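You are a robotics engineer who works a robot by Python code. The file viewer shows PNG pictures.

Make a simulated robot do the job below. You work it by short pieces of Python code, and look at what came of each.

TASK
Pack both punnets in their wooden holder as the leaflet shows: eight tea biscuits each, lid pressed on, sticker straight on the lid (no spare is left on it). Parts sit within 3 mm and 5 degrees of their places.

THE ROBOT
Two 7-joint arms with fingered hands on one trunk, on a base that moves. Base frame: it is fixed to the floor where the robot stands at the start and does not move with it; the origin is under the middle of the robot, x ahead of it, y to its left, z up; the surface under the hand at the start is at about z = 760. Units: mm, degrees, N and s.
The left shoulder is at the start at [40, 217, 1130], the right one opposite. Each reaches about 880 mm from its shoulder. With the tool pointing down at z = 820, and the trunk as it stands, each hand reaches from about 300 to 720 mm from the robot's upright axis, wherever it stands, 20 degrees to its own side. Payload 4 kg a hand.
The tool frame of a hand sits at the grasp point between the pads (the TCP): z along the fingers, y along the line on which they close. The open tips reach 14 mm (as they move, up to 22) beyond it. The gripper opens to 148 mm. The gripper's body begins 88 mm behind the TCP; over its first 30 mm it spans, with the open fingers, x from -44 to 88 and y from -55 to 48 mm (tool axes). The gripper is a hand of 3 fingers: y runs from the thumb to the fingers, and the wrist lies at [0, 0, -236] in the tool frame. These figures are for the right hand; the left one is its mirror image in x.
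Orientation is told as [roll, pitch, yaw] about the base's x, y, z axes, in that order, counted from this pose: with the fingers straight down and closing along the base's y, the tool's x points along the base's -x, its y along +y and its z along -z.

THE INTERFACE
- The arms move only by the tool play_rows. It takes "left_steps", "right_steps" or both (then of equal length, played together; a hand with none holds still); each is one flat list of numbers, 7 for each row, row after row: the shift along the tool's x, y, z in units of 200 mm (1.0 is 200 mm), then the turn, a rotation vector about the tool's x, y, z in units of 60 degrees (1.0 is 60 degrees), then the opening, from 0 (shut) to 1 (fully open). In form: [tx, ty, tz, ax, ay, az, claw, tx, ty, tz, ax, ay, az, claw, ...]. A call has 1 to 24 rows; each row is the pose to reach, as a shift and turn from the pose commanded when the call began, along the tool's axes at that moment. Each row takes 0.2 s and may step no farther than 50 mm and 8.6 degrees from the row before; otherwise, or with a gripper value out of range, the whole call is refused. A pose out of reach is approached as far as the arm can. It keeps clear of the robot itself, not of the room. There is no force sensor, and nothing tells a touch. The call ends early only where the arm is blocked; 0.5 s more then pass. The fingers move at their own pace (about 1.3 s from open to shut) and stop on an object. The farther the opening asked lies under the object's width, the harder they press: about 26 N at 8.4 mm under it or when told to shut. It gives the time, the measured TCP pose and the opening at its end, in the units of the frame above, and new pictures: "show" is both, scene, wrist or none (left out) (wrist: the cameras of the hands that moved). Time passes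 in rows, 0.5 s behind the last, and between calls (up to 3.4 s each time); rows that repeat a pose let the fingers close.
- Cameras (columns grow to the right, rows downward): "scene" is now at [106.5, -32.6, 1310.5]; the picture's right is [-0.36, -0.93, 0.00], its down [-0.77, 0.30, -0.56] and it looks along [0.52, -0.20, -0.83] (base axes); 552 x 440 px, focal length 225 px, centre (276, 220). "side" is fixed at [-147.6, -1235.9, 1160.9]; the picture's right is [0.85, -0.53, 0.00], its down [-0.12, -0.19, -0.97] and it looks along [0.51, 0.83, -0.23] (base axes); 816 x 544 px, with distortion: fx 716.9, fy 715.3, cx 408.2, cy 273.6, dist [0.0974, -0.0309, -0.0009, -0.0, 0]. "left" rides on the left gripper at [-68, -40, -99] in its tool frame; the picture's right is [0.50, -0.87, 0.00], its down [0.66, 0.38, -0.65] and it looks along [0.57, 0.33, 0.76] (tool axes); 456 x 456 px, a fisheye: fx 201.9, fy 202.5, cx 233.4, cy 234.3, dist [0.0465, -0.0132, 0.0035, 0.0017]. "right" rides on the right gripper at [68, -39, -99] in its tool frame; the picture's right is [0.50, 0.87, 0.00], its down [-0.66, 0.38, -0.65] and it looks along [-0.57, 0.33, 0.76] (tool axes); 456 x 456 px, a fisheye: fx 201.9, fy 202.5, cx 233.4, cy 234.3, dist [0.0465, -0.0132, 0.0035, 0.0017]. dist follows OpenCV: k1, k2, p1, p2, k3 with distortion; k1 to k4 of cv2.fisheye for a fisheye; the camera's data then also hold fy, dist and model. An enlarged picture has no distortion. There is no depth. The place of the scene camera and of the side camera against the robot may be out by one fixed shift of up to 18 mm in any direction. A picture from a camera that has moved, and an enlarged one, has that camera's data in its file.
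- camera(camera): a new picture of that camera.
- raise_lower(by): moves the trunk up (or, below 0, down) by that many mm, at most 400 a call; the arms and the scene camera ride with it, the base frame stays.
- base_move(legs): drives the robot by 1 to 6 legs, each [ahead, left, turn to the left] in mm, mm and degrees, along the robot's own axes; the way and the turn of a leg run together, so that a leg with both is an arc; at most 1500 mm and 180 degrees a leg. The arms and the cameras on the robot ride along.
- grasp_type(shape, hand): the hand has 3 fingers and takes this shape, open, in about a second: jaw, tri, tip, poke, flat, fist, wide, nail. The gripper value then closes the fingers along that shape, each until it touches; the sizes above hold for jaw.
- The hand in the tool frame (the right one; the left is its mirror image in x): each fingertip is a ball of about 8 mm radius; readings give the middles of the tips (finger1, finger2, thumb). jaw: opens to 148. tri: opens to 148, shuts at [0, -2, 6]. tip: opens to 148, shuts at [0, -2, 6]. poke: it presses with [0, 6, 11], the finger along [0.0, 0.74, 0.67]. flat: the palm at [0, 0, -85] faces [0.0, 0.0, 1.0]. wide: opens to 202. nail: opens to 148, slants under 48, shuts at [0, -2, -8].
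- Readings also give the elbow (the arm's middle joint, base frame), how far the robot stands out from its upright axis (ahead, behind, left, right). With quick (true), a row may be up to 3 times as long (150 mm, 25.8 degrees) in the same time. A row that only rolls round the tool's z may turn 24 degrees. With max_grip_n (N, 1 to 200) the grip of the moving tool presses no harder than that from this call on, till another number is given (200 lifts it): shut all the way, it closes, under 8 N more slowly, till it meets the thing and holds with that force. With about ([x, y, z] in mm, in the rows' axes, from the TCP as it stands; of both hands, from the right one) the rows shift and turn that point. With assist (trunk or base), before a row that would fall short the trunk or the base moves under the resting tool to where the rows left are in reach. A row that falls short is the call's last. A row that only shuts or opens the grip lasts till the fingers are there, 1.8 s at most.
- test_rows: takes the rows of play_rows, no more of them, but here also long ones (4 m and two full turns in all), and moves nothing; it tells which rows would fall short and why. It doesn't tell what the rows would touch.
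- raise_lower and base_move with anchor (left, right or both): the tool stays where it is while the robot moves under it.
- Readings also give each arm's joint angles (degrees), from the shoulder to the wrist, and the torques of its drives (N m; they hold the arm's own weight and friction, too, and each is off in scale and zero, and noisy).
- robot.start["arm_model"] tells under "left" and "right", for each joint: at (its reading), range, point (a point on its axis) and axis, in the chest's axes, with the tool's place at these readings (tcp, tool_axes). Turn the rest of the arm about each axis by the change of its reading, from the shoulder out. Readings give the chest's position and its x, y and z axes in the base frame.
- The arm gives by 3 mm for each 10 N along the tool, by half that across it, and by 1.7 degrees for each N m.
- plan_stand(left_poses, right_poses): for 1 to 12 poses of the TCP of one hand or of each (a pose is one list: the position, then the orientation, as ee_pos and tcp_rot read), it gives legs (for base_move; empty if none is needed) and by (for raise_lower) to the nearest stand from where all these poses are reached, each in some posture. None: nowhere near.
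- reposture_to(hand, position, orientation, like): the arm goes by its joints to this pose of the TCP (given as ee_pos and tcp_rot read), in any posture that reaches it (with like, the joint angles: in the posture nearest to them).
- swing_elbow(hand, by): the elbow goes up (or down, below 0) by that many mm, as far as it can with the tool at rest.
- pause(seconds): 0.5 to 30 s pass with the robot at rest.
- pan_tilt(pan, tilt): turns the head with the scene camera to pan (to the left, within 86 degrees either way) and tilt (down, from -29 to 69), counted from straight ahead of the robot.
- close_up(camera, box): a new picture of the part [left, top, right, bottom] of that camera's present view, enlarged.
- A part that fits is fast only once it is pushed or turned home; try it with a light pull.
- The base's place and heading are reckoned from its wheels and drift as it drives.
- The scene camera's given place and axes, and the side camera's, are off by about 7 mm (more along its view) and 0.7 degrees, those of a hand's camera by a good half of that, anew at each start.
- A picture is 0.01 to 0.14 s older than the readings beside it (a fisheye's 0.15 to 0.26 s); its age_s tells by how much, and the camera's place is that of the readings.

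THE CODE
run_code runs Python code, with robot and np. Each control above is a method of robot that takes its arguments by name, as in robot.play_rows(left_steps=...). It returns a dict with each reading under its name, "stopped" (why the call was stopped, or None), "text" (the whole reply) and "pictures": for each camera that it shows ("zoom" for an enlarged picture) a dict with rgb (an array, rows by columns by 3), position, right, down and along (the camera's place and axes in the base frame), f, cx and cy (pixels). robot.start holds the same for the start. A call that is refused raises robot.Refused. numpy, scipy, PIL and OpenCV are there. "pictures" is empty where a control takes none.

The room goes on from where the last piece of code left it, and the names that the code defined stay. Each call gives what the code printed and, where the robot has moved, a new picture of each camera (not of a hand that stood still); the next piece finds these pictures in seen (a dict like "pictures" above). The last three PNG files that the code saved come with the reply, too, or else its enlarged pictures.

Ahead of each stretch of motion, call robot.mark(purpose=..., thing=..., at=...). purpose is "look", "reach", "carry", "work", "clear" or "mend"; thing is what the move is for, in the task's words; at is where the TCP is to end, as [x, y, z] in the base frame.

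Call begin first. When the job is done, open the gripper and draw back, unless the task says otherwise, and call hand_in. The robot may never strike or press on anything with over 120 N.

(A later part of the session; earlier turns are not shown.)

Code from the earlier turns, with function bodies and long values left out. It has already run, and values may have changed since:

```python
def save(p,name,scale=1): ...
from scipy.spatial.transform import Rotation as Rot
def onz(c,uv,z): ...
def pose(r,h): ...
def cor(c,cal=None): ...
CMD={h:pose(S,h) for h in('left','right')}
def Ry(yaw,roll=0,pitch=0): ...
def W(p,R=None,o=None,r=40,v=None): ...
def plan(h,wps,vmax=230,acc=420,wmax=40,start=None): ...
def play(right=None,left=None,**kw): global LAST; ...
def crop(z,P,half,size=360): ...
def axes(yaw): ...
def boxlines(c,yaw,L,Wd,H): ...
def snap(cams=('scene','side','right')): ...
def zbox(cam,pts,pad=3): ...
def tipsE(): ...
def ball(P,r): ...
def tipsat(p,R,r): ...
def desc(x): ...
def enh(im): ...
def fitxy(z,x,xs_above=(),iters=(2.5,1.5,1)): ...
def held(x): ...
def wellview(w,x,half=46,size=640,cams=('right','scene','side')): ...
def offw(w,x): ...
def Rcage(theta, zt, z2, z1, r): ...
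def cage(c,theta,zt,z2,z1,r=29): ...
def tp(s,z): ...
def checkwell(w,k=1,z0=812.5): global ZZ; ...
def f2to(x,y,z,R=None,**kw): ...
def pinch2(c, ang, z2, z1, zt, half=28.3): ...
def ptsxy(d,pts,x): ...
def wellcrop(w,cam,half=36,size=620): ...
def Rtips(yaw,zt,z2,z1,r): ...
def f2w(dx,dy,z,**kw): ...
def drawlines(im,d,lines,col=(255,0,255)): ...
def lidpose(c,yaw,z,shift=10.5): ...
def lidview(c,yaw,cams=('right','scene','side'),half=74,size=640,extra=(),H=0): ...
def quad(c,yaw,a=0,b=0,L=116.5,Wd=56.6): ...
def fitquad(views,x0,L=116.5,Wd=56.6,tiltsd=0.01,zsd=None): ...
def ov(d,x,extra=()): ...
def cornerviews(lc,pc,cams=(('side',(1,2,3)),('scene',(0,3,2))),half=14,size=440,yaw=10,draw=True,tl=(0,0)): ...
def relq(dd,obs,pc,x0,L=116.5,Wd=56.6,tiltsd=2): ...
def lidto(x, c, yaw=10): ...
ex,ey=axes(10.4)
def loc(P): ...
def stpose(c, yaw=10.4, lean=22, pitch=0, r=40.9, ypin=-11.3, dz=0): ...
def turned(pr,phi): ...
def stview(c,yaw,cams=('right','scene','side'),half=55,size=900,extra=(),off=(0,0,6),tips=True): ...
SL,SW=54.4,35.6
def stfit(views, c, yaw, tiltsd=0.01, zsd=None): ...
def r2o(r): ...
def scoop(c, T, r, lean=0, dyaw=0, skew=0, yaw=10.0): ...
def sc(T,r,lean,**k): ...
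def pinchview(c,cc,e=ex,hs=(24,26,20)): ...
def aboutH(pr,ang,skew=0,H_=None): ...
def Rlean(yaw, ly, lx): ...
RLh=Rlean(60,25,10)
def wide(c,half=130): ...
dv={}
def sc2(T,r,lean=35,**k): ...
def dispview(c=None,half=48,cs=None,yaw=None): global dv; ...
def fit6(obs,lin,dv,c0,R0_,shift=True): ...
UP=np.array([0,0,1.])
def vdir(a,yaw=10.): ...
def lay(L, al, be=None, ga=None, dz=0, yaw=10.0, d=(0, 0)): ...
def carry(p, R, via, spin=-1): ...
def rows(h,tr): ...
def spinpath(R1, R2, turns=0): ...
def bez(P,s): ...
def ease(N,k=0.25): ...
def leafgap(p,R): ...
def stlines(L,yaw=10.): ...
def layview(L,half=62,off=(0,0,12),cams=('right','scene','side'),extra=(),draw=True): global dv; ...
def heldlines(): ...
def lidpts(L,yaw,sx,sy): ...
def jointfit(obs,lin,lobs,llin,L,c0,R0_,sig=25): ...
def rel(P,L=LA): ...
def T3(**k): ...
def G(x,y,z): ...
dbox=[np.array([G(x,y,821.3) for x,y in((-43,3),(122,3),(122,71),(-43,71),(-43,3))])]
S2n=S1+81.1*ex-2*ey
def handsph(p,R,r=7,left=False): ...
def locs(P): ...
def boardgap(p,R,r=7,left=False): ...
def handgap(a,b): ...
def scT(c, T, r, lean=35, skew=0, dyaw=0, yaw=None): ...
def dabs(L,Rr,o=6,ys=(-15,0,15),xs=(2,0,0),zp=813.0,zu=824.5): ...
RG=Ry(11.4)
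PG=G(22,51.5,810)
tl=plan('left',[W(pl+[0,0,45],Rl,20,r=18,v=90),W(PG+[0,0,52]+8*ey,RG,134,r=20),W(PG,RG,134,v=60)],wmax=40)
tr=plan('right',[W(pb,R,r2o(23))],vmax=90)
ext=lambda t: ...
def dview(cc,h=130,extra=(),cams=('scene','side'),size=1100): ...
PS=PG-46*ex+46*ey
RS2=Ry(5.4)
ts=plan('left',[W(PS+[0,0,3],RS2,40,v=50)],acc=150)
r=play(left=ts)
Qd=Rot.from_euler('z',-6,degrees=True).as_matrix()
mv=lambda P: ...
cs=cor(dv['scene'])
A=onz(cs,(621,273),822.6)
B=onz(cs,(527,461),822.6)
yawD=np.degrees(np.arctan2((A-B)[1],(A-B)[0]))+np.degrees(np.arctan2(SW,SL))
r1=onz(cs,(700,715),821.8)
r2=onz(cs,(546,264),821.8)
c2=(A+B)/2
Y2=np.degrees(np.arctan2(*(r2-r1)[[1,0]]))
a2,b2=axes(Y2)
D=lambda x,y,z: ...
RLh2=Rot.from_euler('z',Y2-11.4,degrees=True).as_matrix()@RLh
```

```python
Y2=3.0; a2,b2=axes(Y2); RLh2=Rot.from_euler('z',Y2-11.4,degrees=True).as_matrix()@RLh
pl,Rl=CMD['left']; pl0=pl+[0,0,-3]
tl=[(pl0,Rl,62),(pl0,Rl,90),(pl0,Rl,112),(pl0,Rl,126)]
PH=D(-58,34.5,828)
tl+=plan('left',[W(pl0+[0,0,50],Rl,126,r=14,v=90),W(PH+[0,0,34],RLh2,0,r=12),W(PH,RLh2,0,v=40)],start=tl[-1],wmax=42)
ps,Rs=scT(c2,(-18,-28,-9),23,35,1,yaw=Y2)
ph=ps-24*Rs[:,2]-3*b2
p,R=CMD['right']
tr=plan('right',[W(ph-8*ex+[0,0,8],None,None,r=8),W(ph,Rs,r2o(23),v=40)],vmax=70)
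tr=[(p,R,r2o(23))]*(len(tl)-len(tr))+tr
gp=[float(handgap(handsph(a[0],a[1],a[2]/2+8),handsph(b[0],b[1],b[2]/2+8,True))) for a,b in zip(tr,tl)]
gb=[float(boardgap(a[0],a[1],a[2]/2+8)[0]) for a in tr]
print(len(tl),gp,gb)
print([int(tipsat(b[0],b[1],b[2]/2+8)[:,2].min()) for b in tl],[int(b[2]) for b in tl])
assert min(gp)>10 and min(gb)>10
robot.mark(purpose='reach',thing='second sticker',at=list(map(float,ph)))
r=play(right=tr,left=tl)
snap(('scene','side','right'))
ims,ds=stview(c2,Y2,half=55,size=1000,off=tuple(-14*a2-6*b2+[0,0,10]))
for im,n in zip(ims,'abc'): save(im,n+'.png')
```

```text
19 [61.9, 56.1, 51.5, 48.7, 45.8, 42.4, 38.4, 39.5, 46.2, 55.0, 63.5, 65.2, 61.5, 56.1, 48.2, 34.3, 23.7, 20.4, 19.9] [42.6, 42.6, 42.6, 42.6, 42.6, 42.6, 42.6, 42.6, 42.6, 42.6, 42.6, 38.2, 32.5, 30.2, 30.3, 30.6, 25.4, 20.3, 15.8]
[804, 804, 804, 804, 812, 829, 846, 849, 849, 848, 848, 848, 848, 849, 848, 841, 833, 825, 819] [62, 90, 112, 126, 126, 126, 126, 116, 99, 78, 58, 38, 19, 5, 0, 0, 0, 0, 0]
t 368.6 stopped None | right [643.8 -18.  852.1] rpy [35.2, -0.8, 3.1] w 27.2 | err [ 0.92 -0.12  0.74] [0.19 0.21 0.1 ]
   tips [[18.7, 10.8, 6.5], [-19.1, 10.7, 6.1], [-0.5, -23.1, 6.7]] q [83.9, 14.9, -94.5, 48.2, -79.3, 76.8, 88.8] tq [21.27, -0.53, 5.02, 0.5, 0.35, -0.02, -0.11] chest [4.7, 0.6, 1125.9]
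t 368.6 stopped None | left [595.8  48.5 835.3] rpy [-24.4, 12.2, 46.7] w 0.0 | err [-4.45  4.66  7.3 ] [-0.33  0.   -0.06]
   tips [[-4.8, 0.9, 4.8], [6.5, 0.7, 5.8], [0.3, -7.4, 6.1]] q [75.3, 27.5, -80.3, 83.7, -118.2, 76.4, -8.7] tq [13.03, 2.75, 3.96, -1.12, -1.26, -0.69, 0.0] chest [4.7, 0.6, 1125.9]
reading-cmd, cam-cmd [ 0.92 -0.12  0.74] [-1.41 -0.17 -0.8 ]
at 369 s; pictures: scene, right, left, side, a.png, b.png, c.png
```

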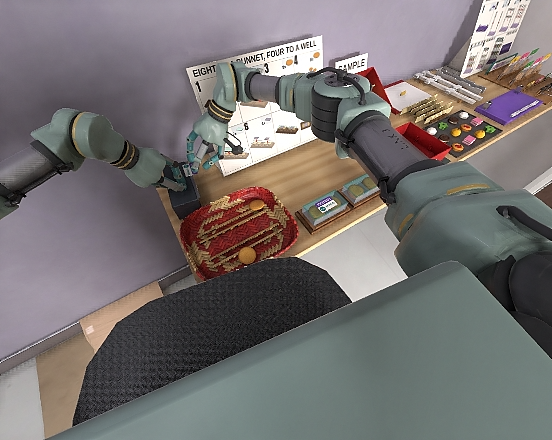

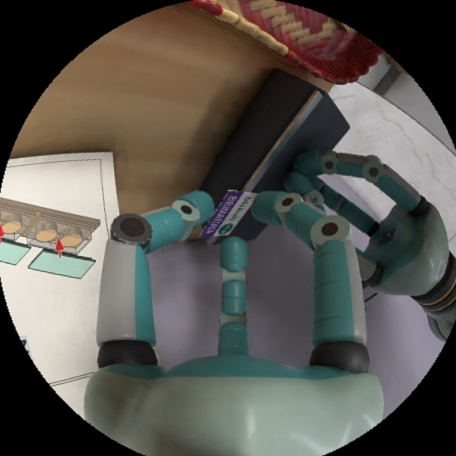

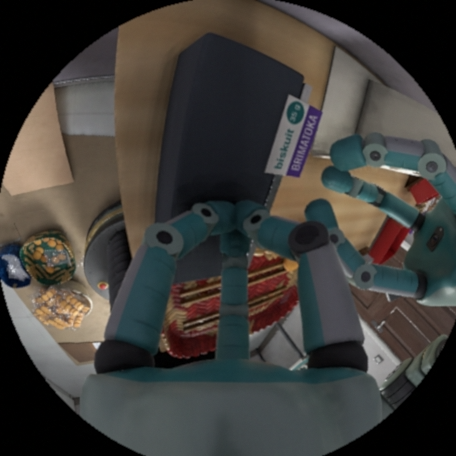

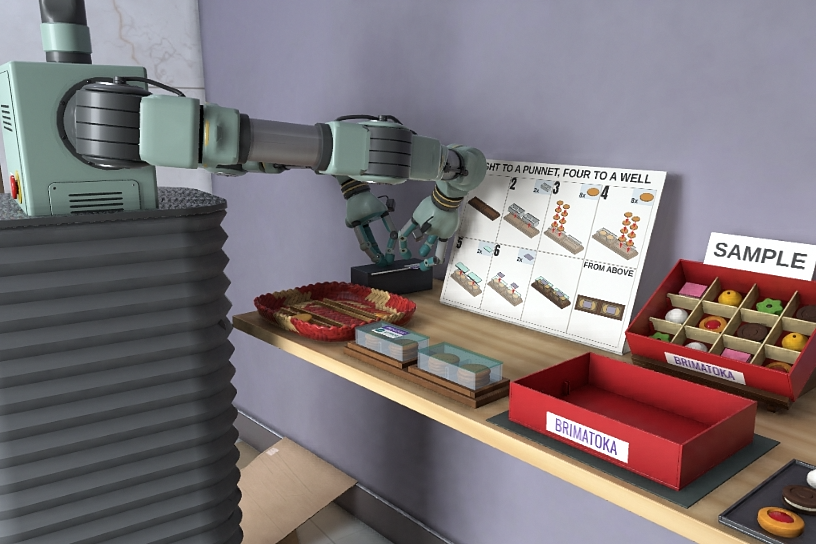

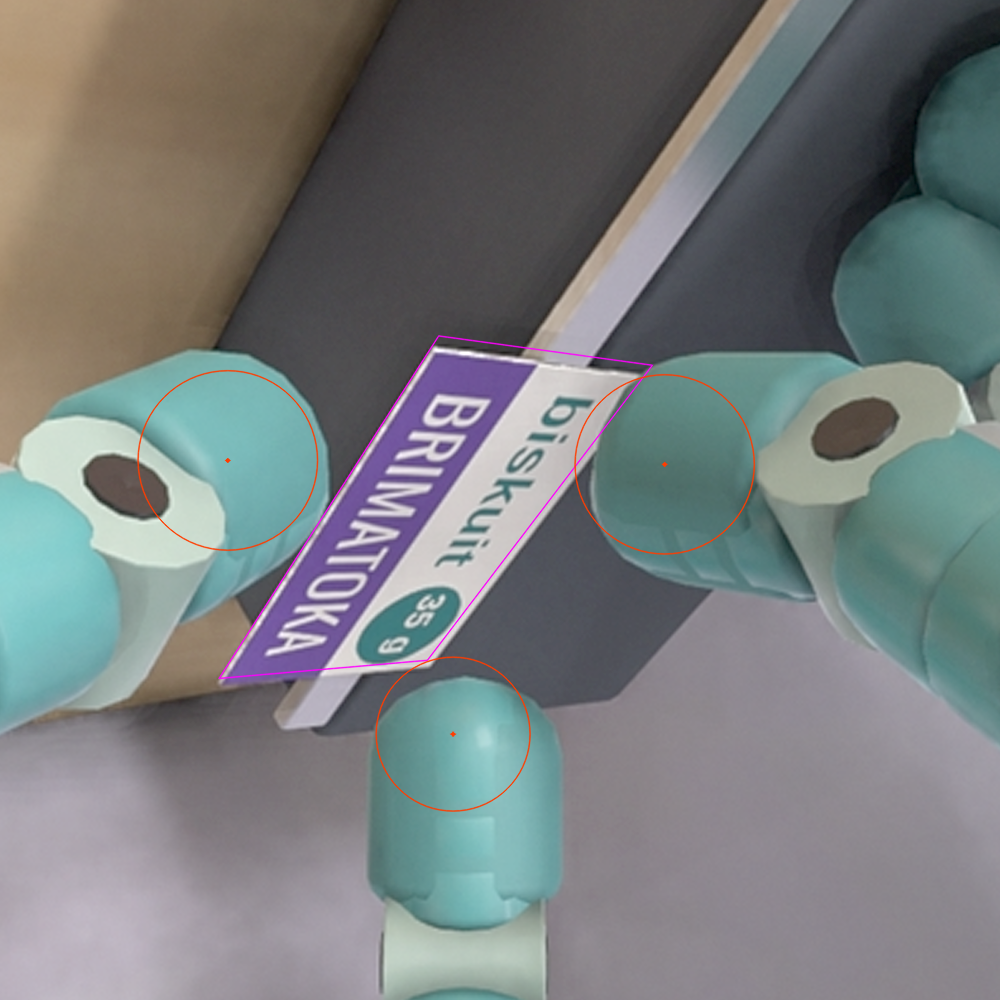

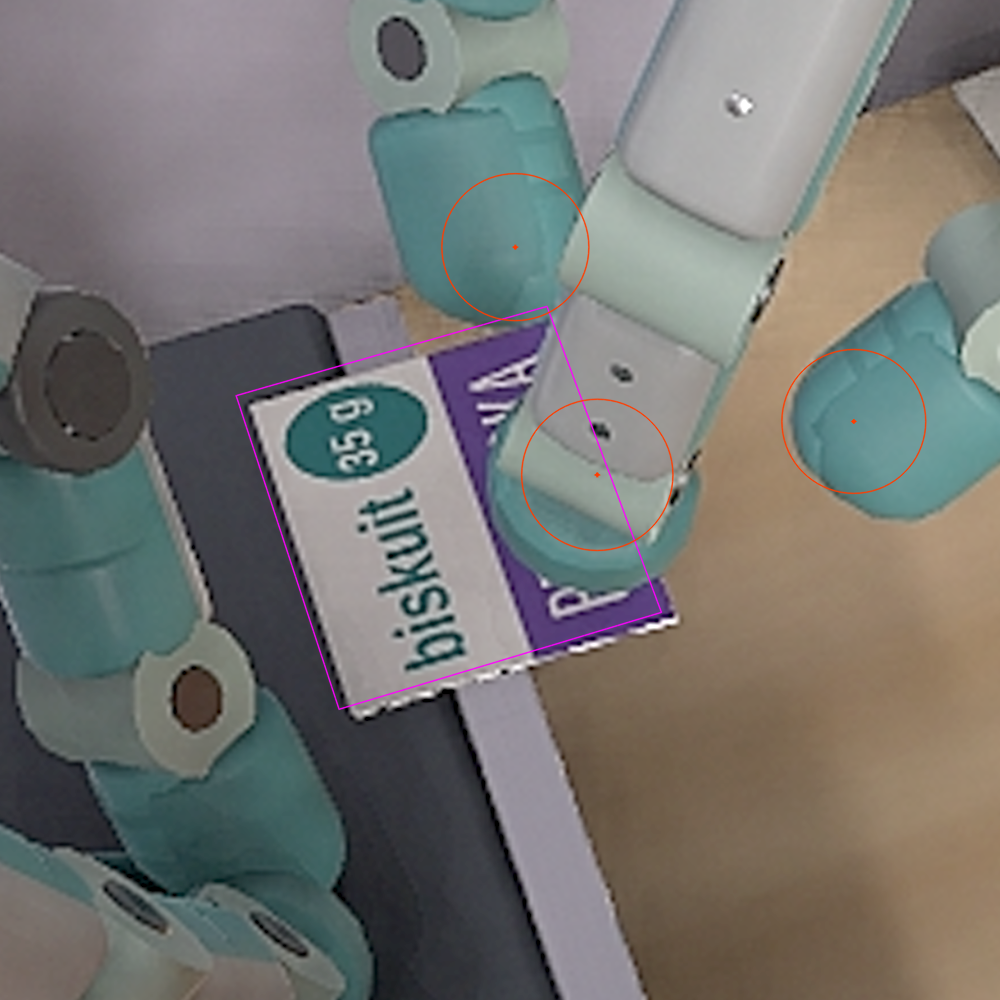

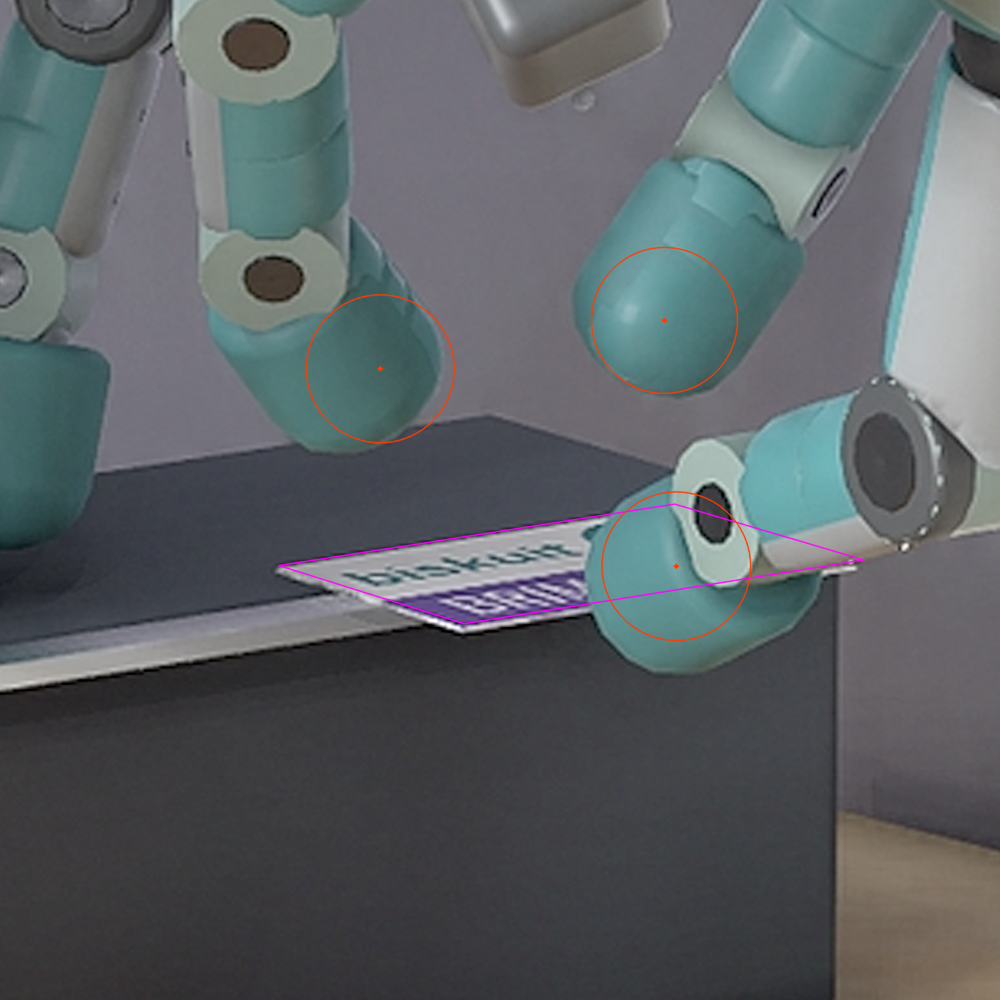

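```python
c2f=c2-1.0*a2-1.2*b2+[0,0,-.3]   # as the fixed cameras see it
c2=c2+0.6*a2-0.5*b2
ps,Rs=scT(c2,(-18.3,-28,-9),23,35,1,yaw=Y2)
tr=plan('right',[W(ps,Rs,r2o(23),v=35)],acc=150)
robot.mark(purpose='reach',thing='second sticker',at=list(map(float,ps)))
r=play(right=tr)
snap(('scene','side','right'))
def s2view(half=40):
    ims,ds=stview(c2f,Y2,half=half,size=1000,off=tuple(-14*a2-6*b2+[0,0,7]))
    for im,n,d in zip(ims,'abc',ds): save(im,n+'.png'); dv[d['cam']]=d
    print('tips rel',np.round((tipsE()-c2)@np.array([a2,b2,UP]).T,1).tolist())
s2view()
```

```text
t 370.7 stopped None | right [640.5  -0.4 831.2] rpy [35.2, -0.8, 3.1] w 27.2 | err [-2.17  1.2  -0.5 ] [0.19 0.21 0.1 ]
   tips [[18.7, 10.8, 6.5], [-19.1, 10.7, 6.1], [-0.5, -23.1, 6.7]] q [82.0, 12.4, -94.5, 46.0, -79.4, 75.0, 89.0] tq [21.26, 0.12, 4.78, 0.72, 0.27, -0.11, -0.05] chest [4.7, 0.8, 1125.9]
reading-cmd, cam-cmd [-2.17  1.2  -0.5 ] [-1.92  0.2  -1.37]
tips rel [[-38.8, 0.4, 9.3], [-1.0, 0.2, 10.1], [-19.2, -27.2, -10.2]]
at 371 s; pictures: scene, right, side, a.png, b.png, c.png
```

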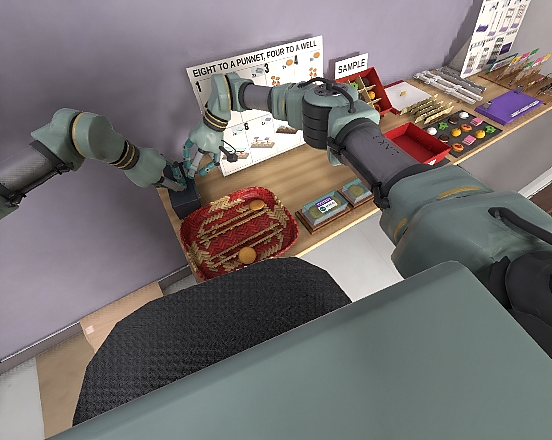

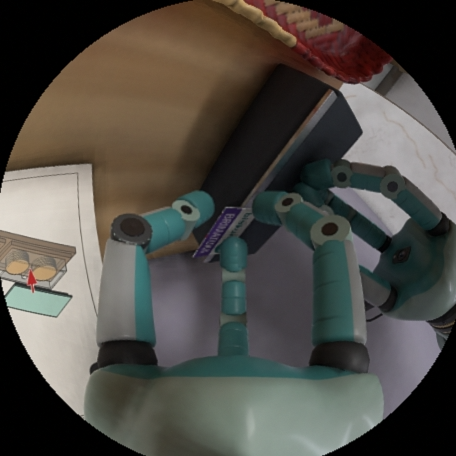

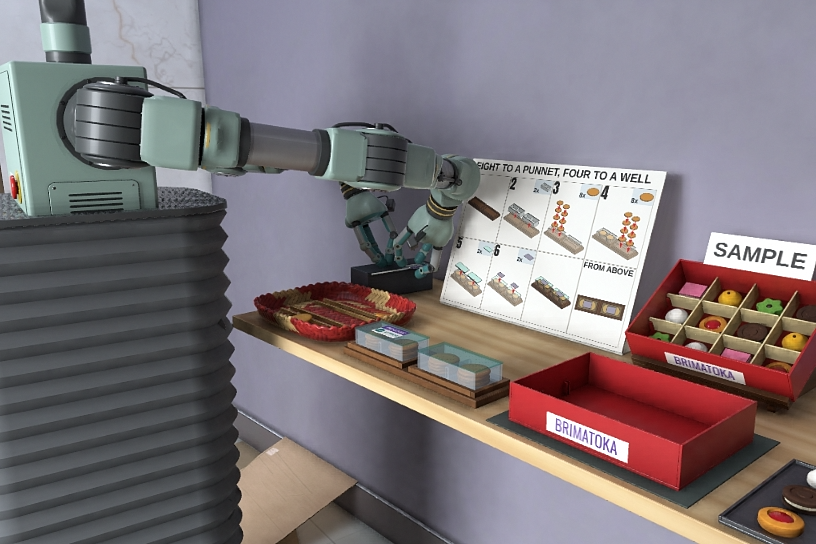

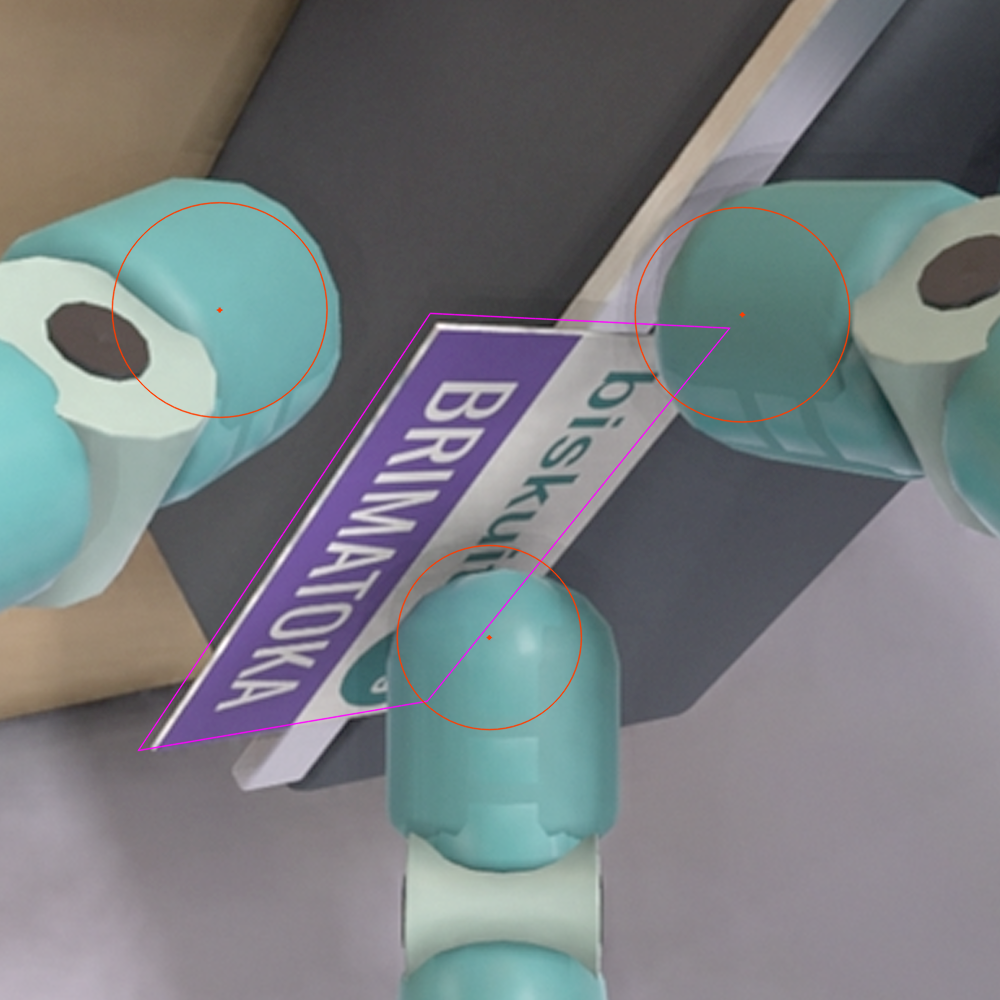

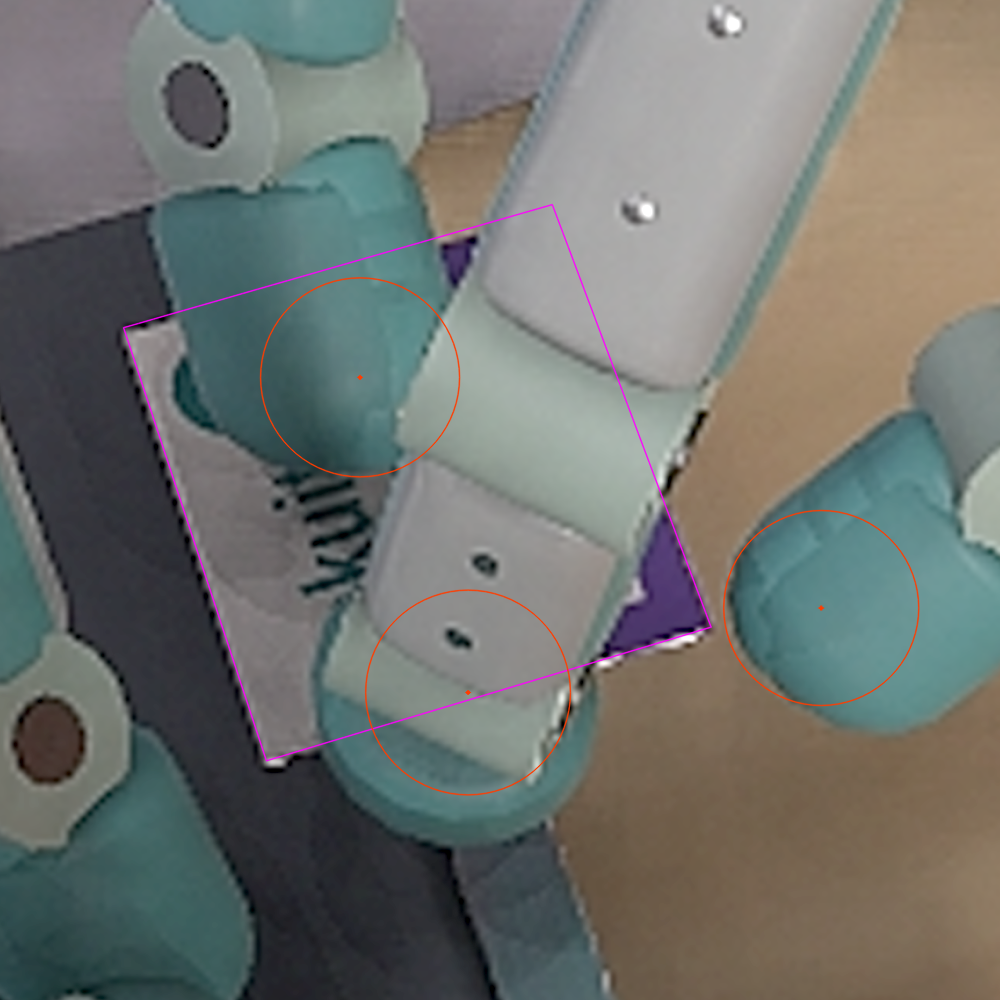

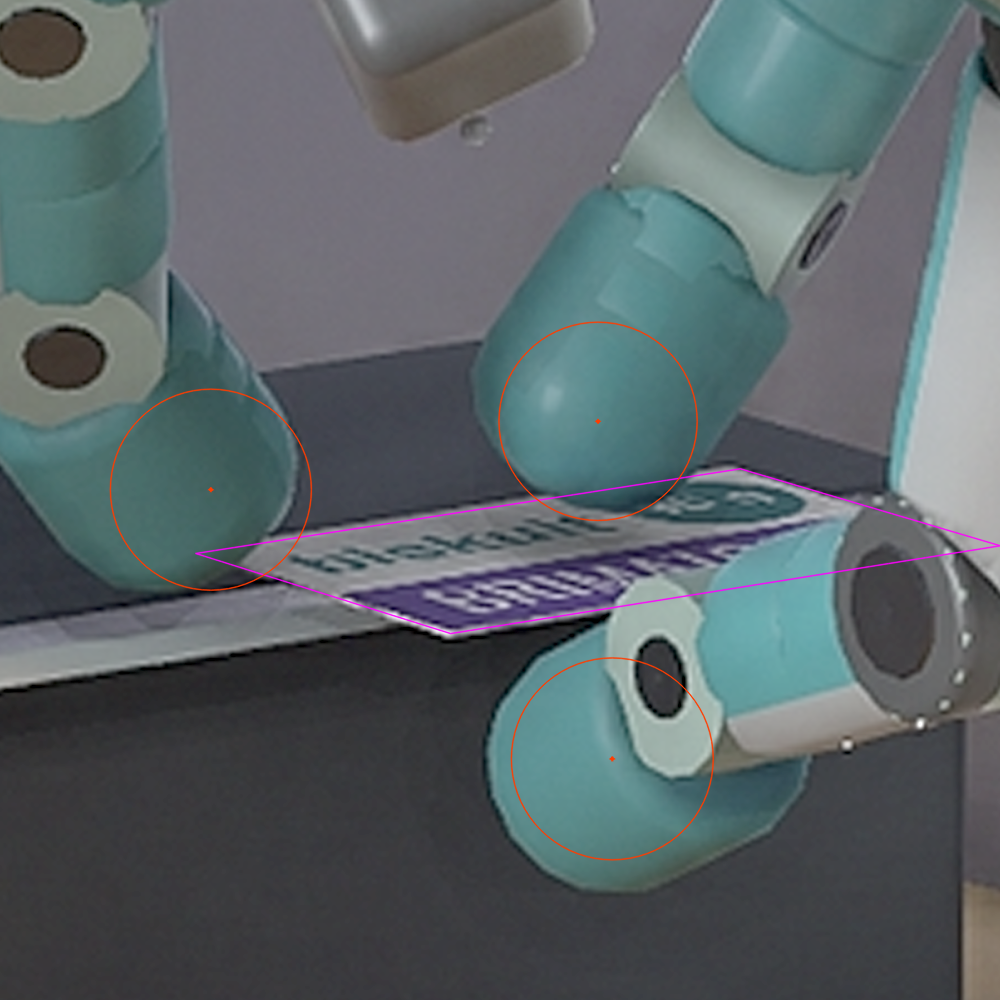

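```python
p,R=CMD['right']; pl,Rl=CMD['left']
pp=p+1.8*a2+[0,0,1.6]
robot.mark(purpose='reach',thing='second sticker (pinch its corner)',at=list(map(float,pp)))
tr=[(p+(pp-p)*.6,R,26),(pp,R,19),(pp,R,12),(pp,R,5),(pp,R,0),(pp,R,0)]
tl=[(pl+[0,0,-17*s]-2*b2*s+1.5*a2*s,Rl,0) for s in(.2,.4,.6,.8,1,1)]
r=play(right=tr,left=tl)
snap(('scene','side','right'))
s2view()
```

```text
t 372.5 stopped None | right [642.3  -1.2 832.2] rpy [35.0, -1.2, 3.1] w 0.4 | err [-2.17  0.31 -1.1 ] [ 0.01 -0.2   0.1 ]
   tips [[5.8, 4.1, 4.9], [-5.2, 2.7, 5.0], [-0.1, -7.6, 6.3]] q [82.0, 11.6, -94.5, 43.9, -79.3, 75.8, 87.6] tq [21.34, -0.77, 4.87, 0.48, 0.51, 0.32, -0.05] chest [-1.2, 2.7, 1126.0]
t 372.5 stopped None | left [595.1  48.8 833. ] rpy [-25.2, 12.2, 46.4] w 0.0 | err [-6.76  6.88 22.  ] [-0.87 -0.57 -0.19]
   tips [[-2.8, -0.3, 3.7], [7.1, 0.0, 4.1], [0.0, -7.7, 5.7]] q [74.8, 27.2, -80.1, 82.6, -117.8, 75.6, -9.6] tq [0.16, 0.69, -3.08, -4.55, -2.71, -0.92, -0.01] chest [-1.2, 2.7, 1126.0]
reading-cmd, cam-cmd [-2.17  0.31 -1.1 ] [-2.67  0.23 -0.37]
tips rel [[-24.3, -6.2, 8.6], [-13.3, -7.3, 7.9], [-18.2, -15.0, 0.8]]
at 372 s; pictures: scene, right, side, a.png, b.png, c.png
```

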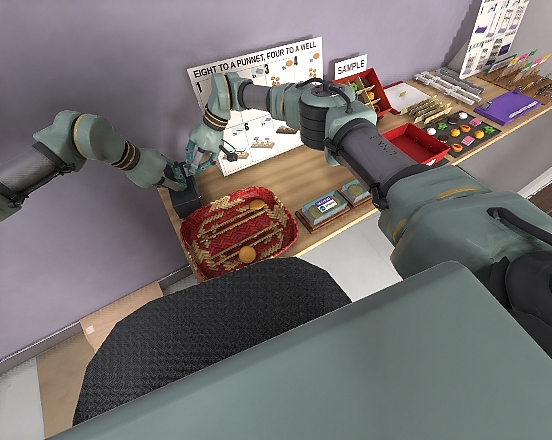

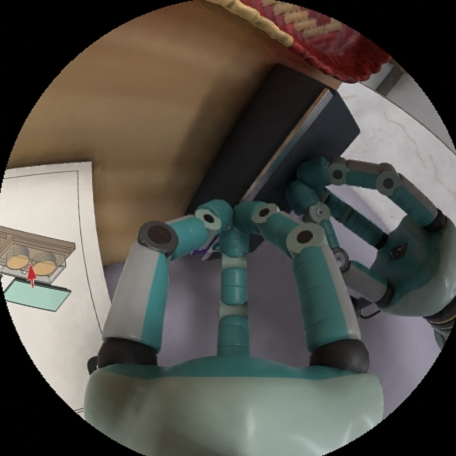

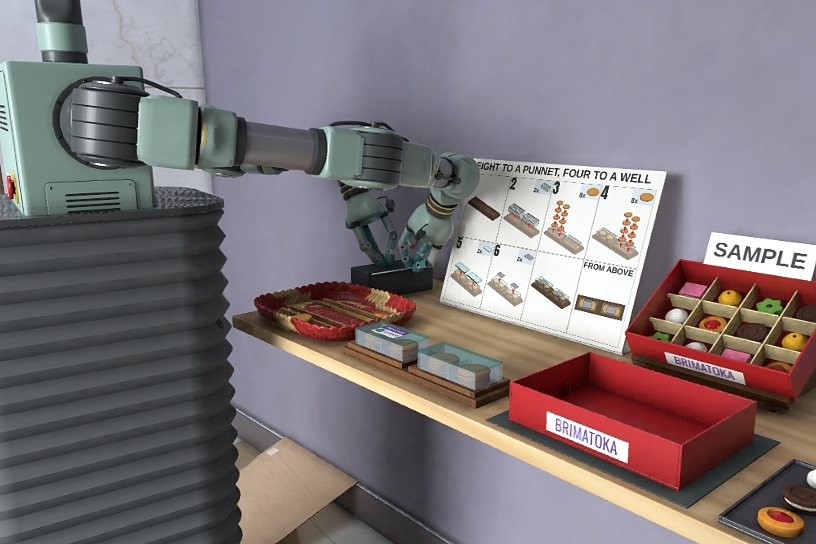

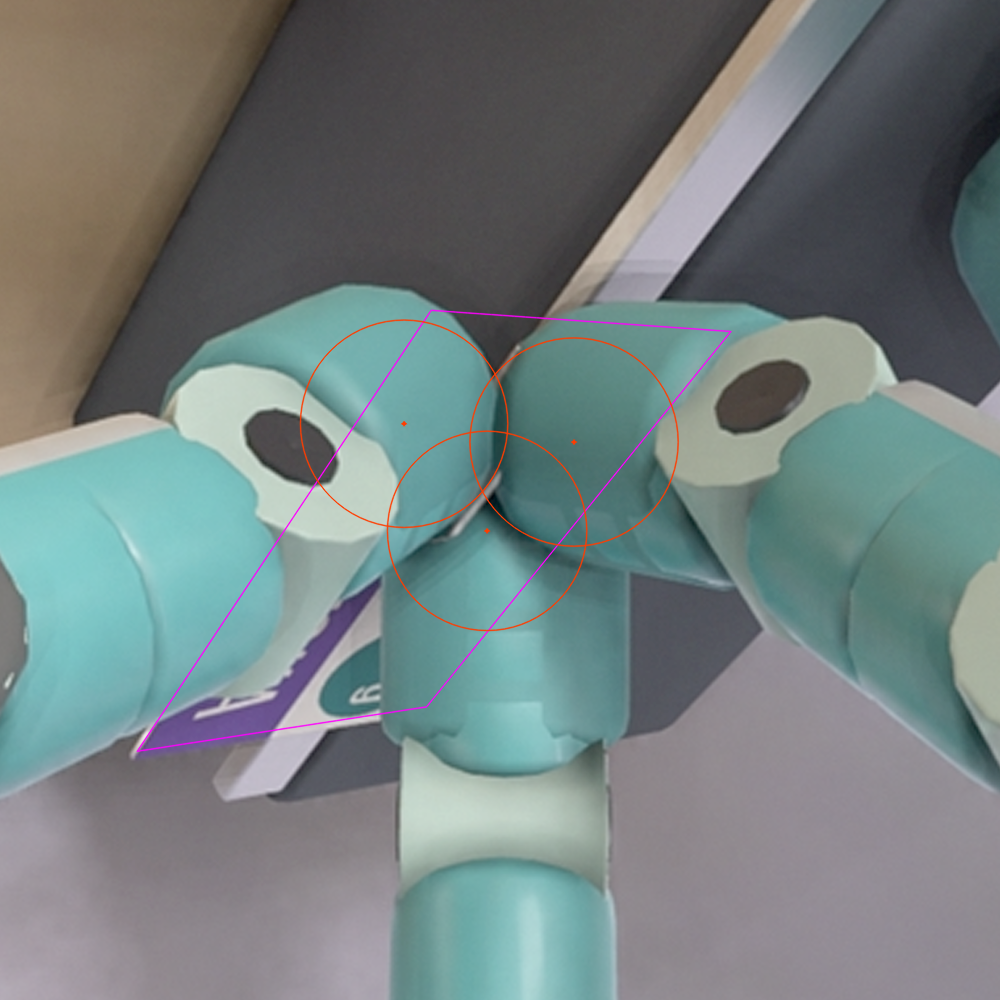

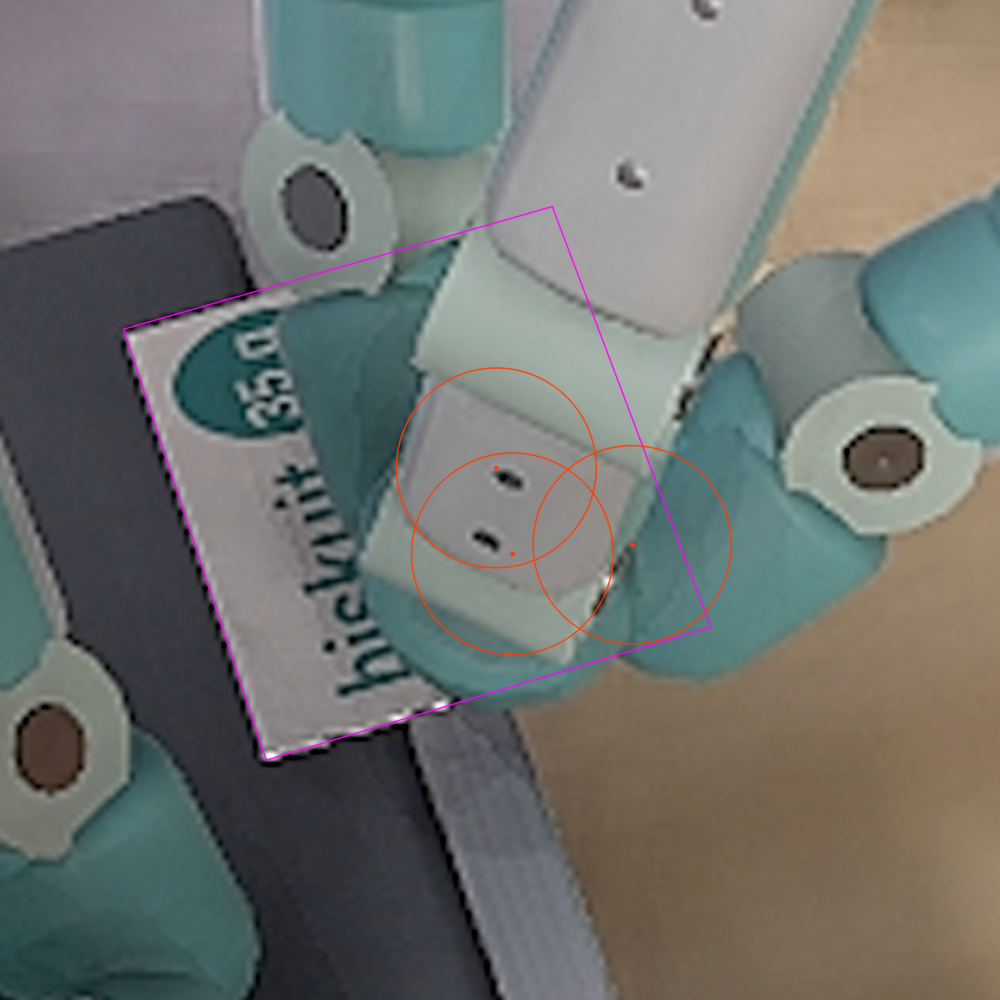

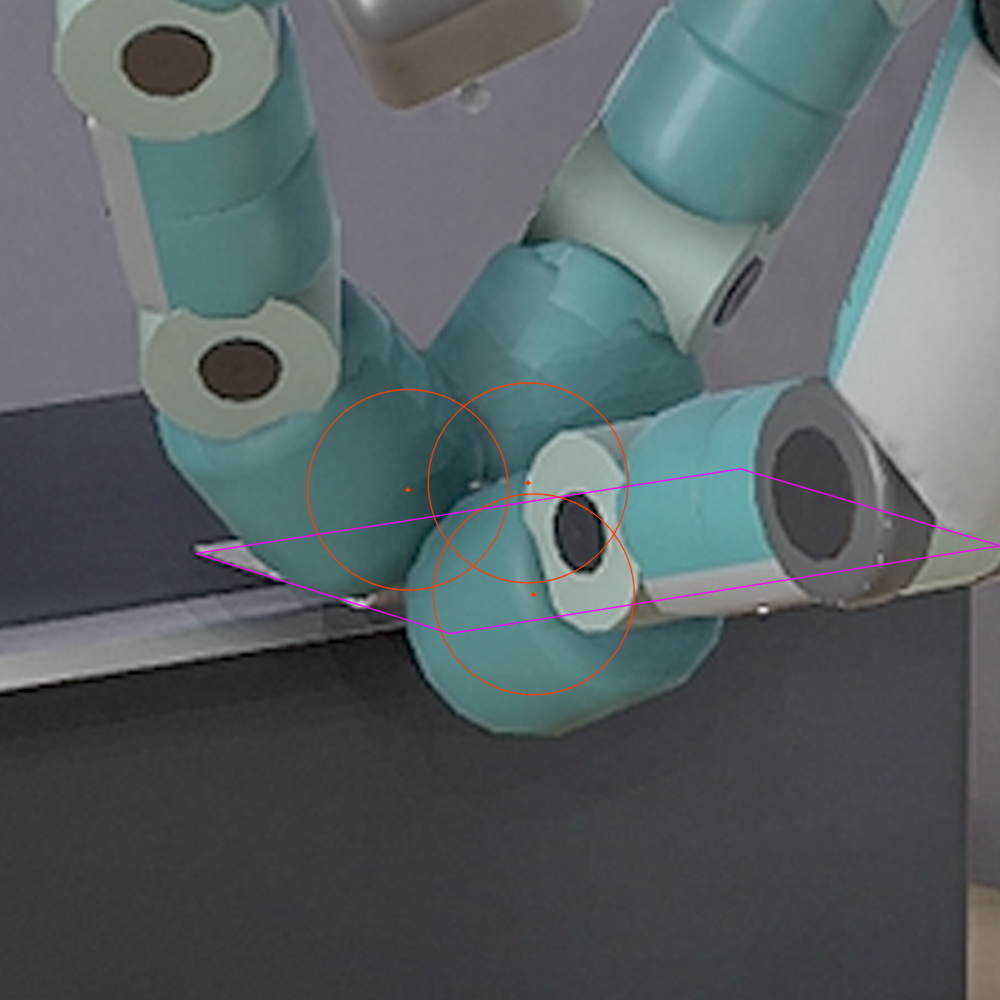

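```python
p,R=CMD['right']
tr=[(p+[0,0,z]+x*a2,R,0) for x,z in((0,2.5),(0,5),(0,7.5),(.3,10),(1,12.5),(2,15))]
robot.mark(purpose='work',thing='second sticker (peel it off the dispenser)',at=list(map(float,tr[-1][0])))
r=play(right=tr)
snap(('scene','side','right'))
s2view(44)
```

```text
t 374.2 stopped None | right [644.5  -0.4 840.1] rpy [34.5, -0.7, 3.2] w 0.3 | err [-1.97  1.   -8.2 ] [-0.52  0.27  0.19]
   tips [[3.5, 2.6, 4.4], [-5.6, 1.0, 4.6], [0.2, -9.1, 6.1]] q [82.9, 11.5, -94.8, 44.1, -79.5, 76.7, 88.1] tq [32.1, -0.5, 9.59, 0.86, 2.35, 0.97, -0.16] chest [3.1, 2.1, 1126.7]
reading-cmd, cam-cmd [-1.97  1.   -8.2 ] [-3.85  1.85 -8.54]
tips rel [[-20.3, -7.0, 18.1], [-11.2, -8.2, 17.2], [-16.9, -15.7, 10.1]]
at 374 s; pictures: scene, right, side, a.png, b.png, c.png
```

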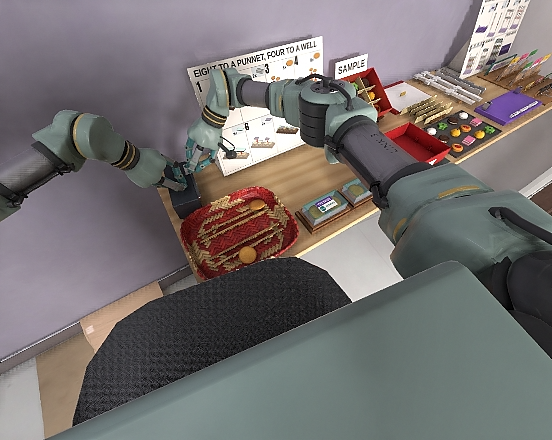

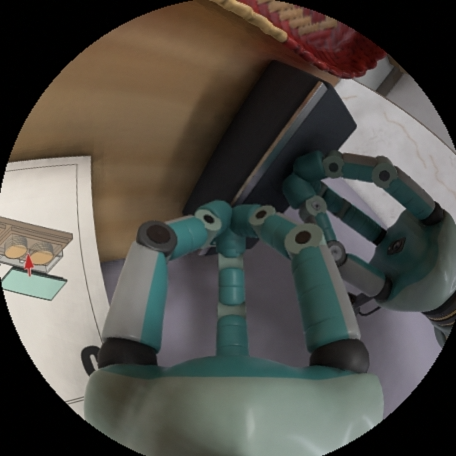

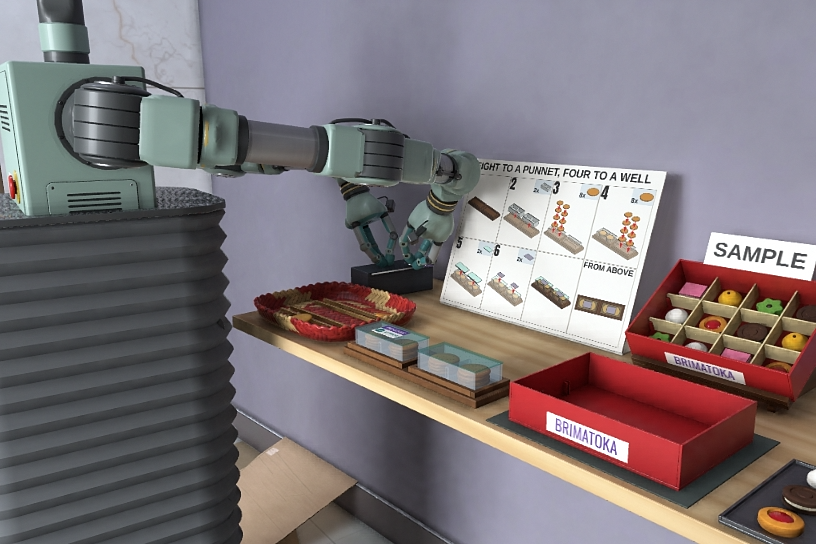

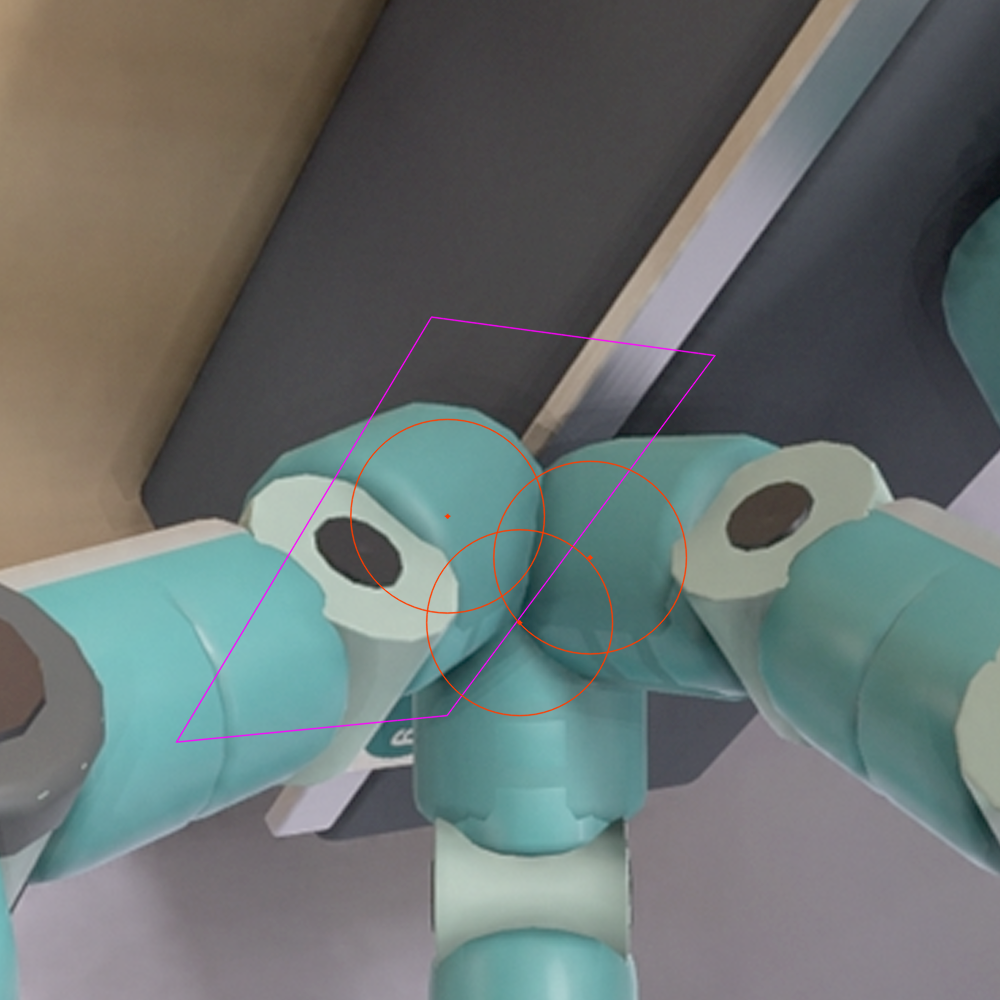

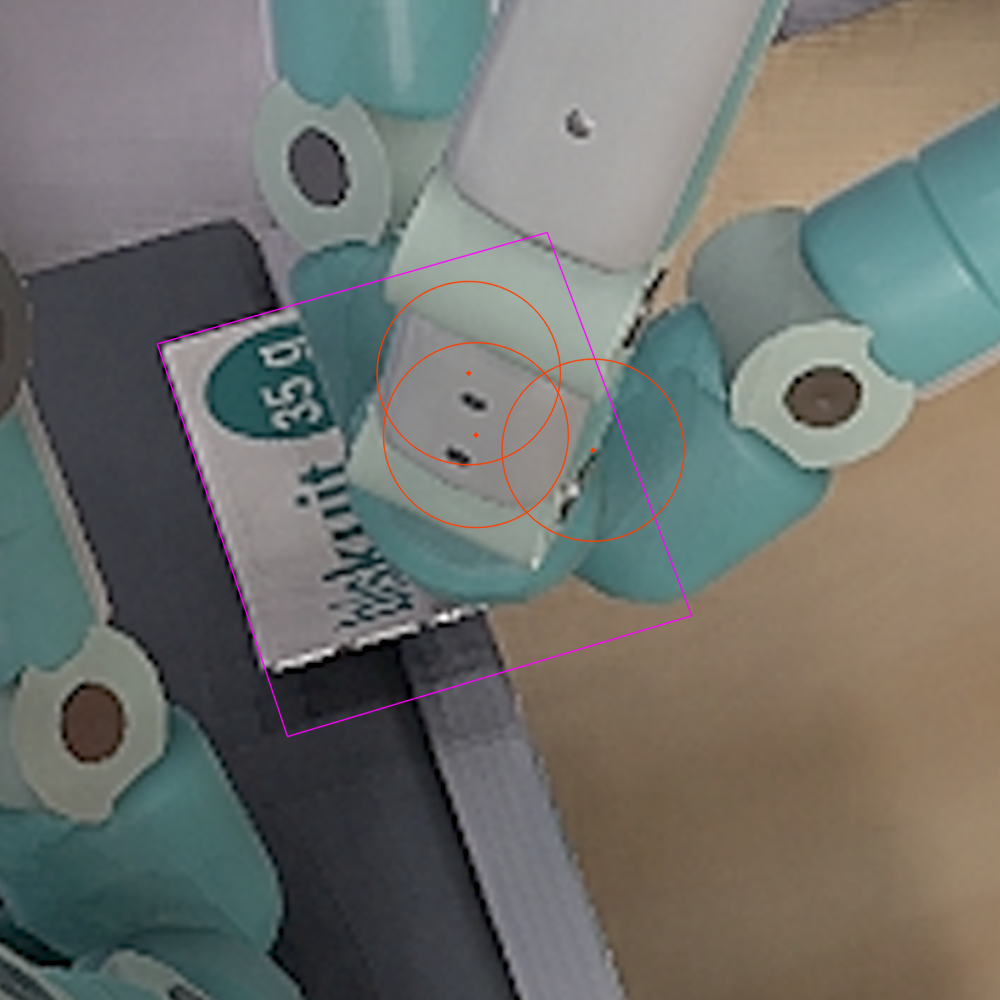

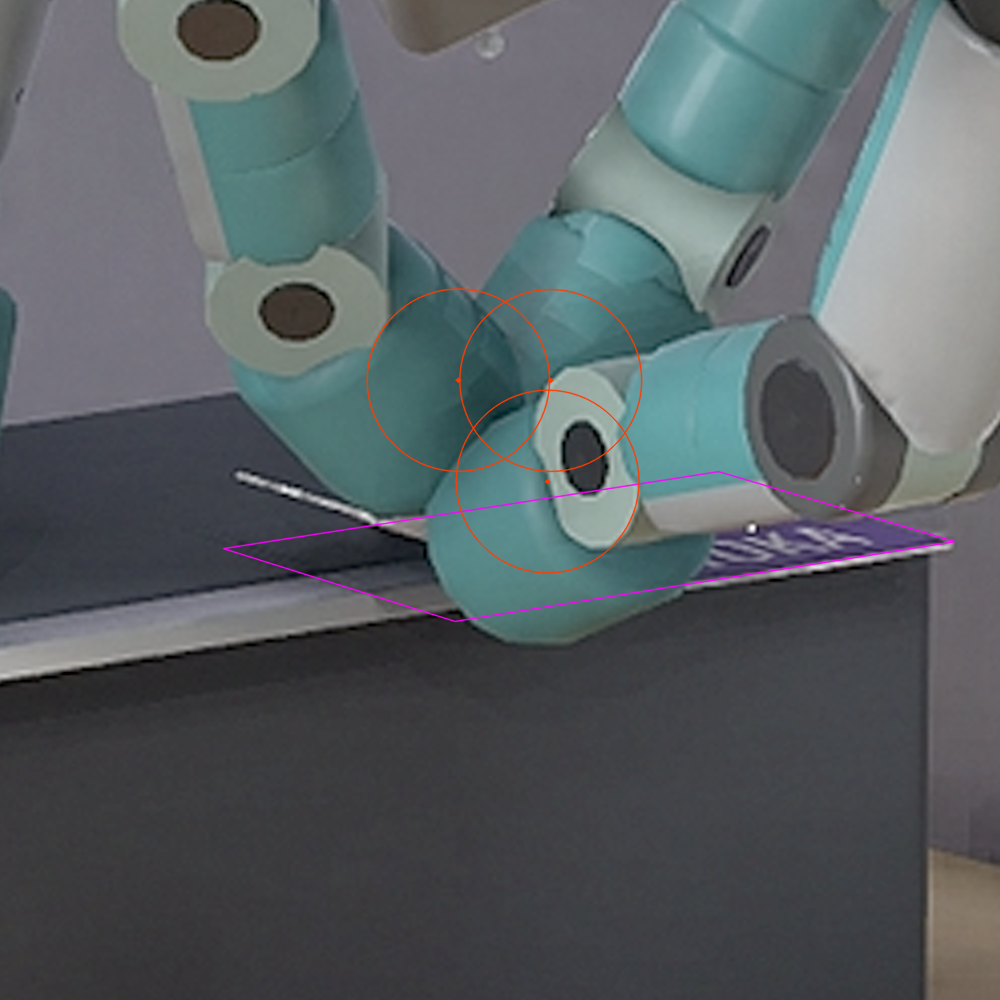

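```python
p,R=CMD['right']
tr=[(p+[0,0,z]+x*a2,R,0) for x,z in((1,1.7),(2,3.3),(3,5))]
robot.mark(purpose='work',thing='second sticker (peel it off the dispenser)',at=list(map(float,tr[-1][0])))
r=play(right=tr)
snap(('scene','side','right'))
s2view(48)
```

```text
t 375.4 stopped None | right [646.8  -2.  858.6] rpy [34.9, -1.2, 3.0] w 0.3 | err [-2.67 -0.76  5.3 ] [-0.09 -0.2  -0.  ]
   tips [[-8.7, 4.2, -2.4], [-8.3, -7.8, 3.0], [-0.1, -5.3, 4.4]] q [84.3, 11.5, -94.5, 43.4, -79.1, 78.2, 87.3] tq [21.68, -0.31, 4.32, 0.19, 0.39, 0.03, -0.13] chest [-0.2, 1.4, 1127.1]
reading-cmd, cam-cmd [-2.67 -0.76  5.3 ] [-4.05 -0.55  5.08]
tips rel [[-5.5, -10.9, 38.8], [-5.7, -17.6, 27.5], [-13.9, -14.8, 27.6]]
at 375 s; pictures: scene, right, side, a.png, b.png, c.png
```

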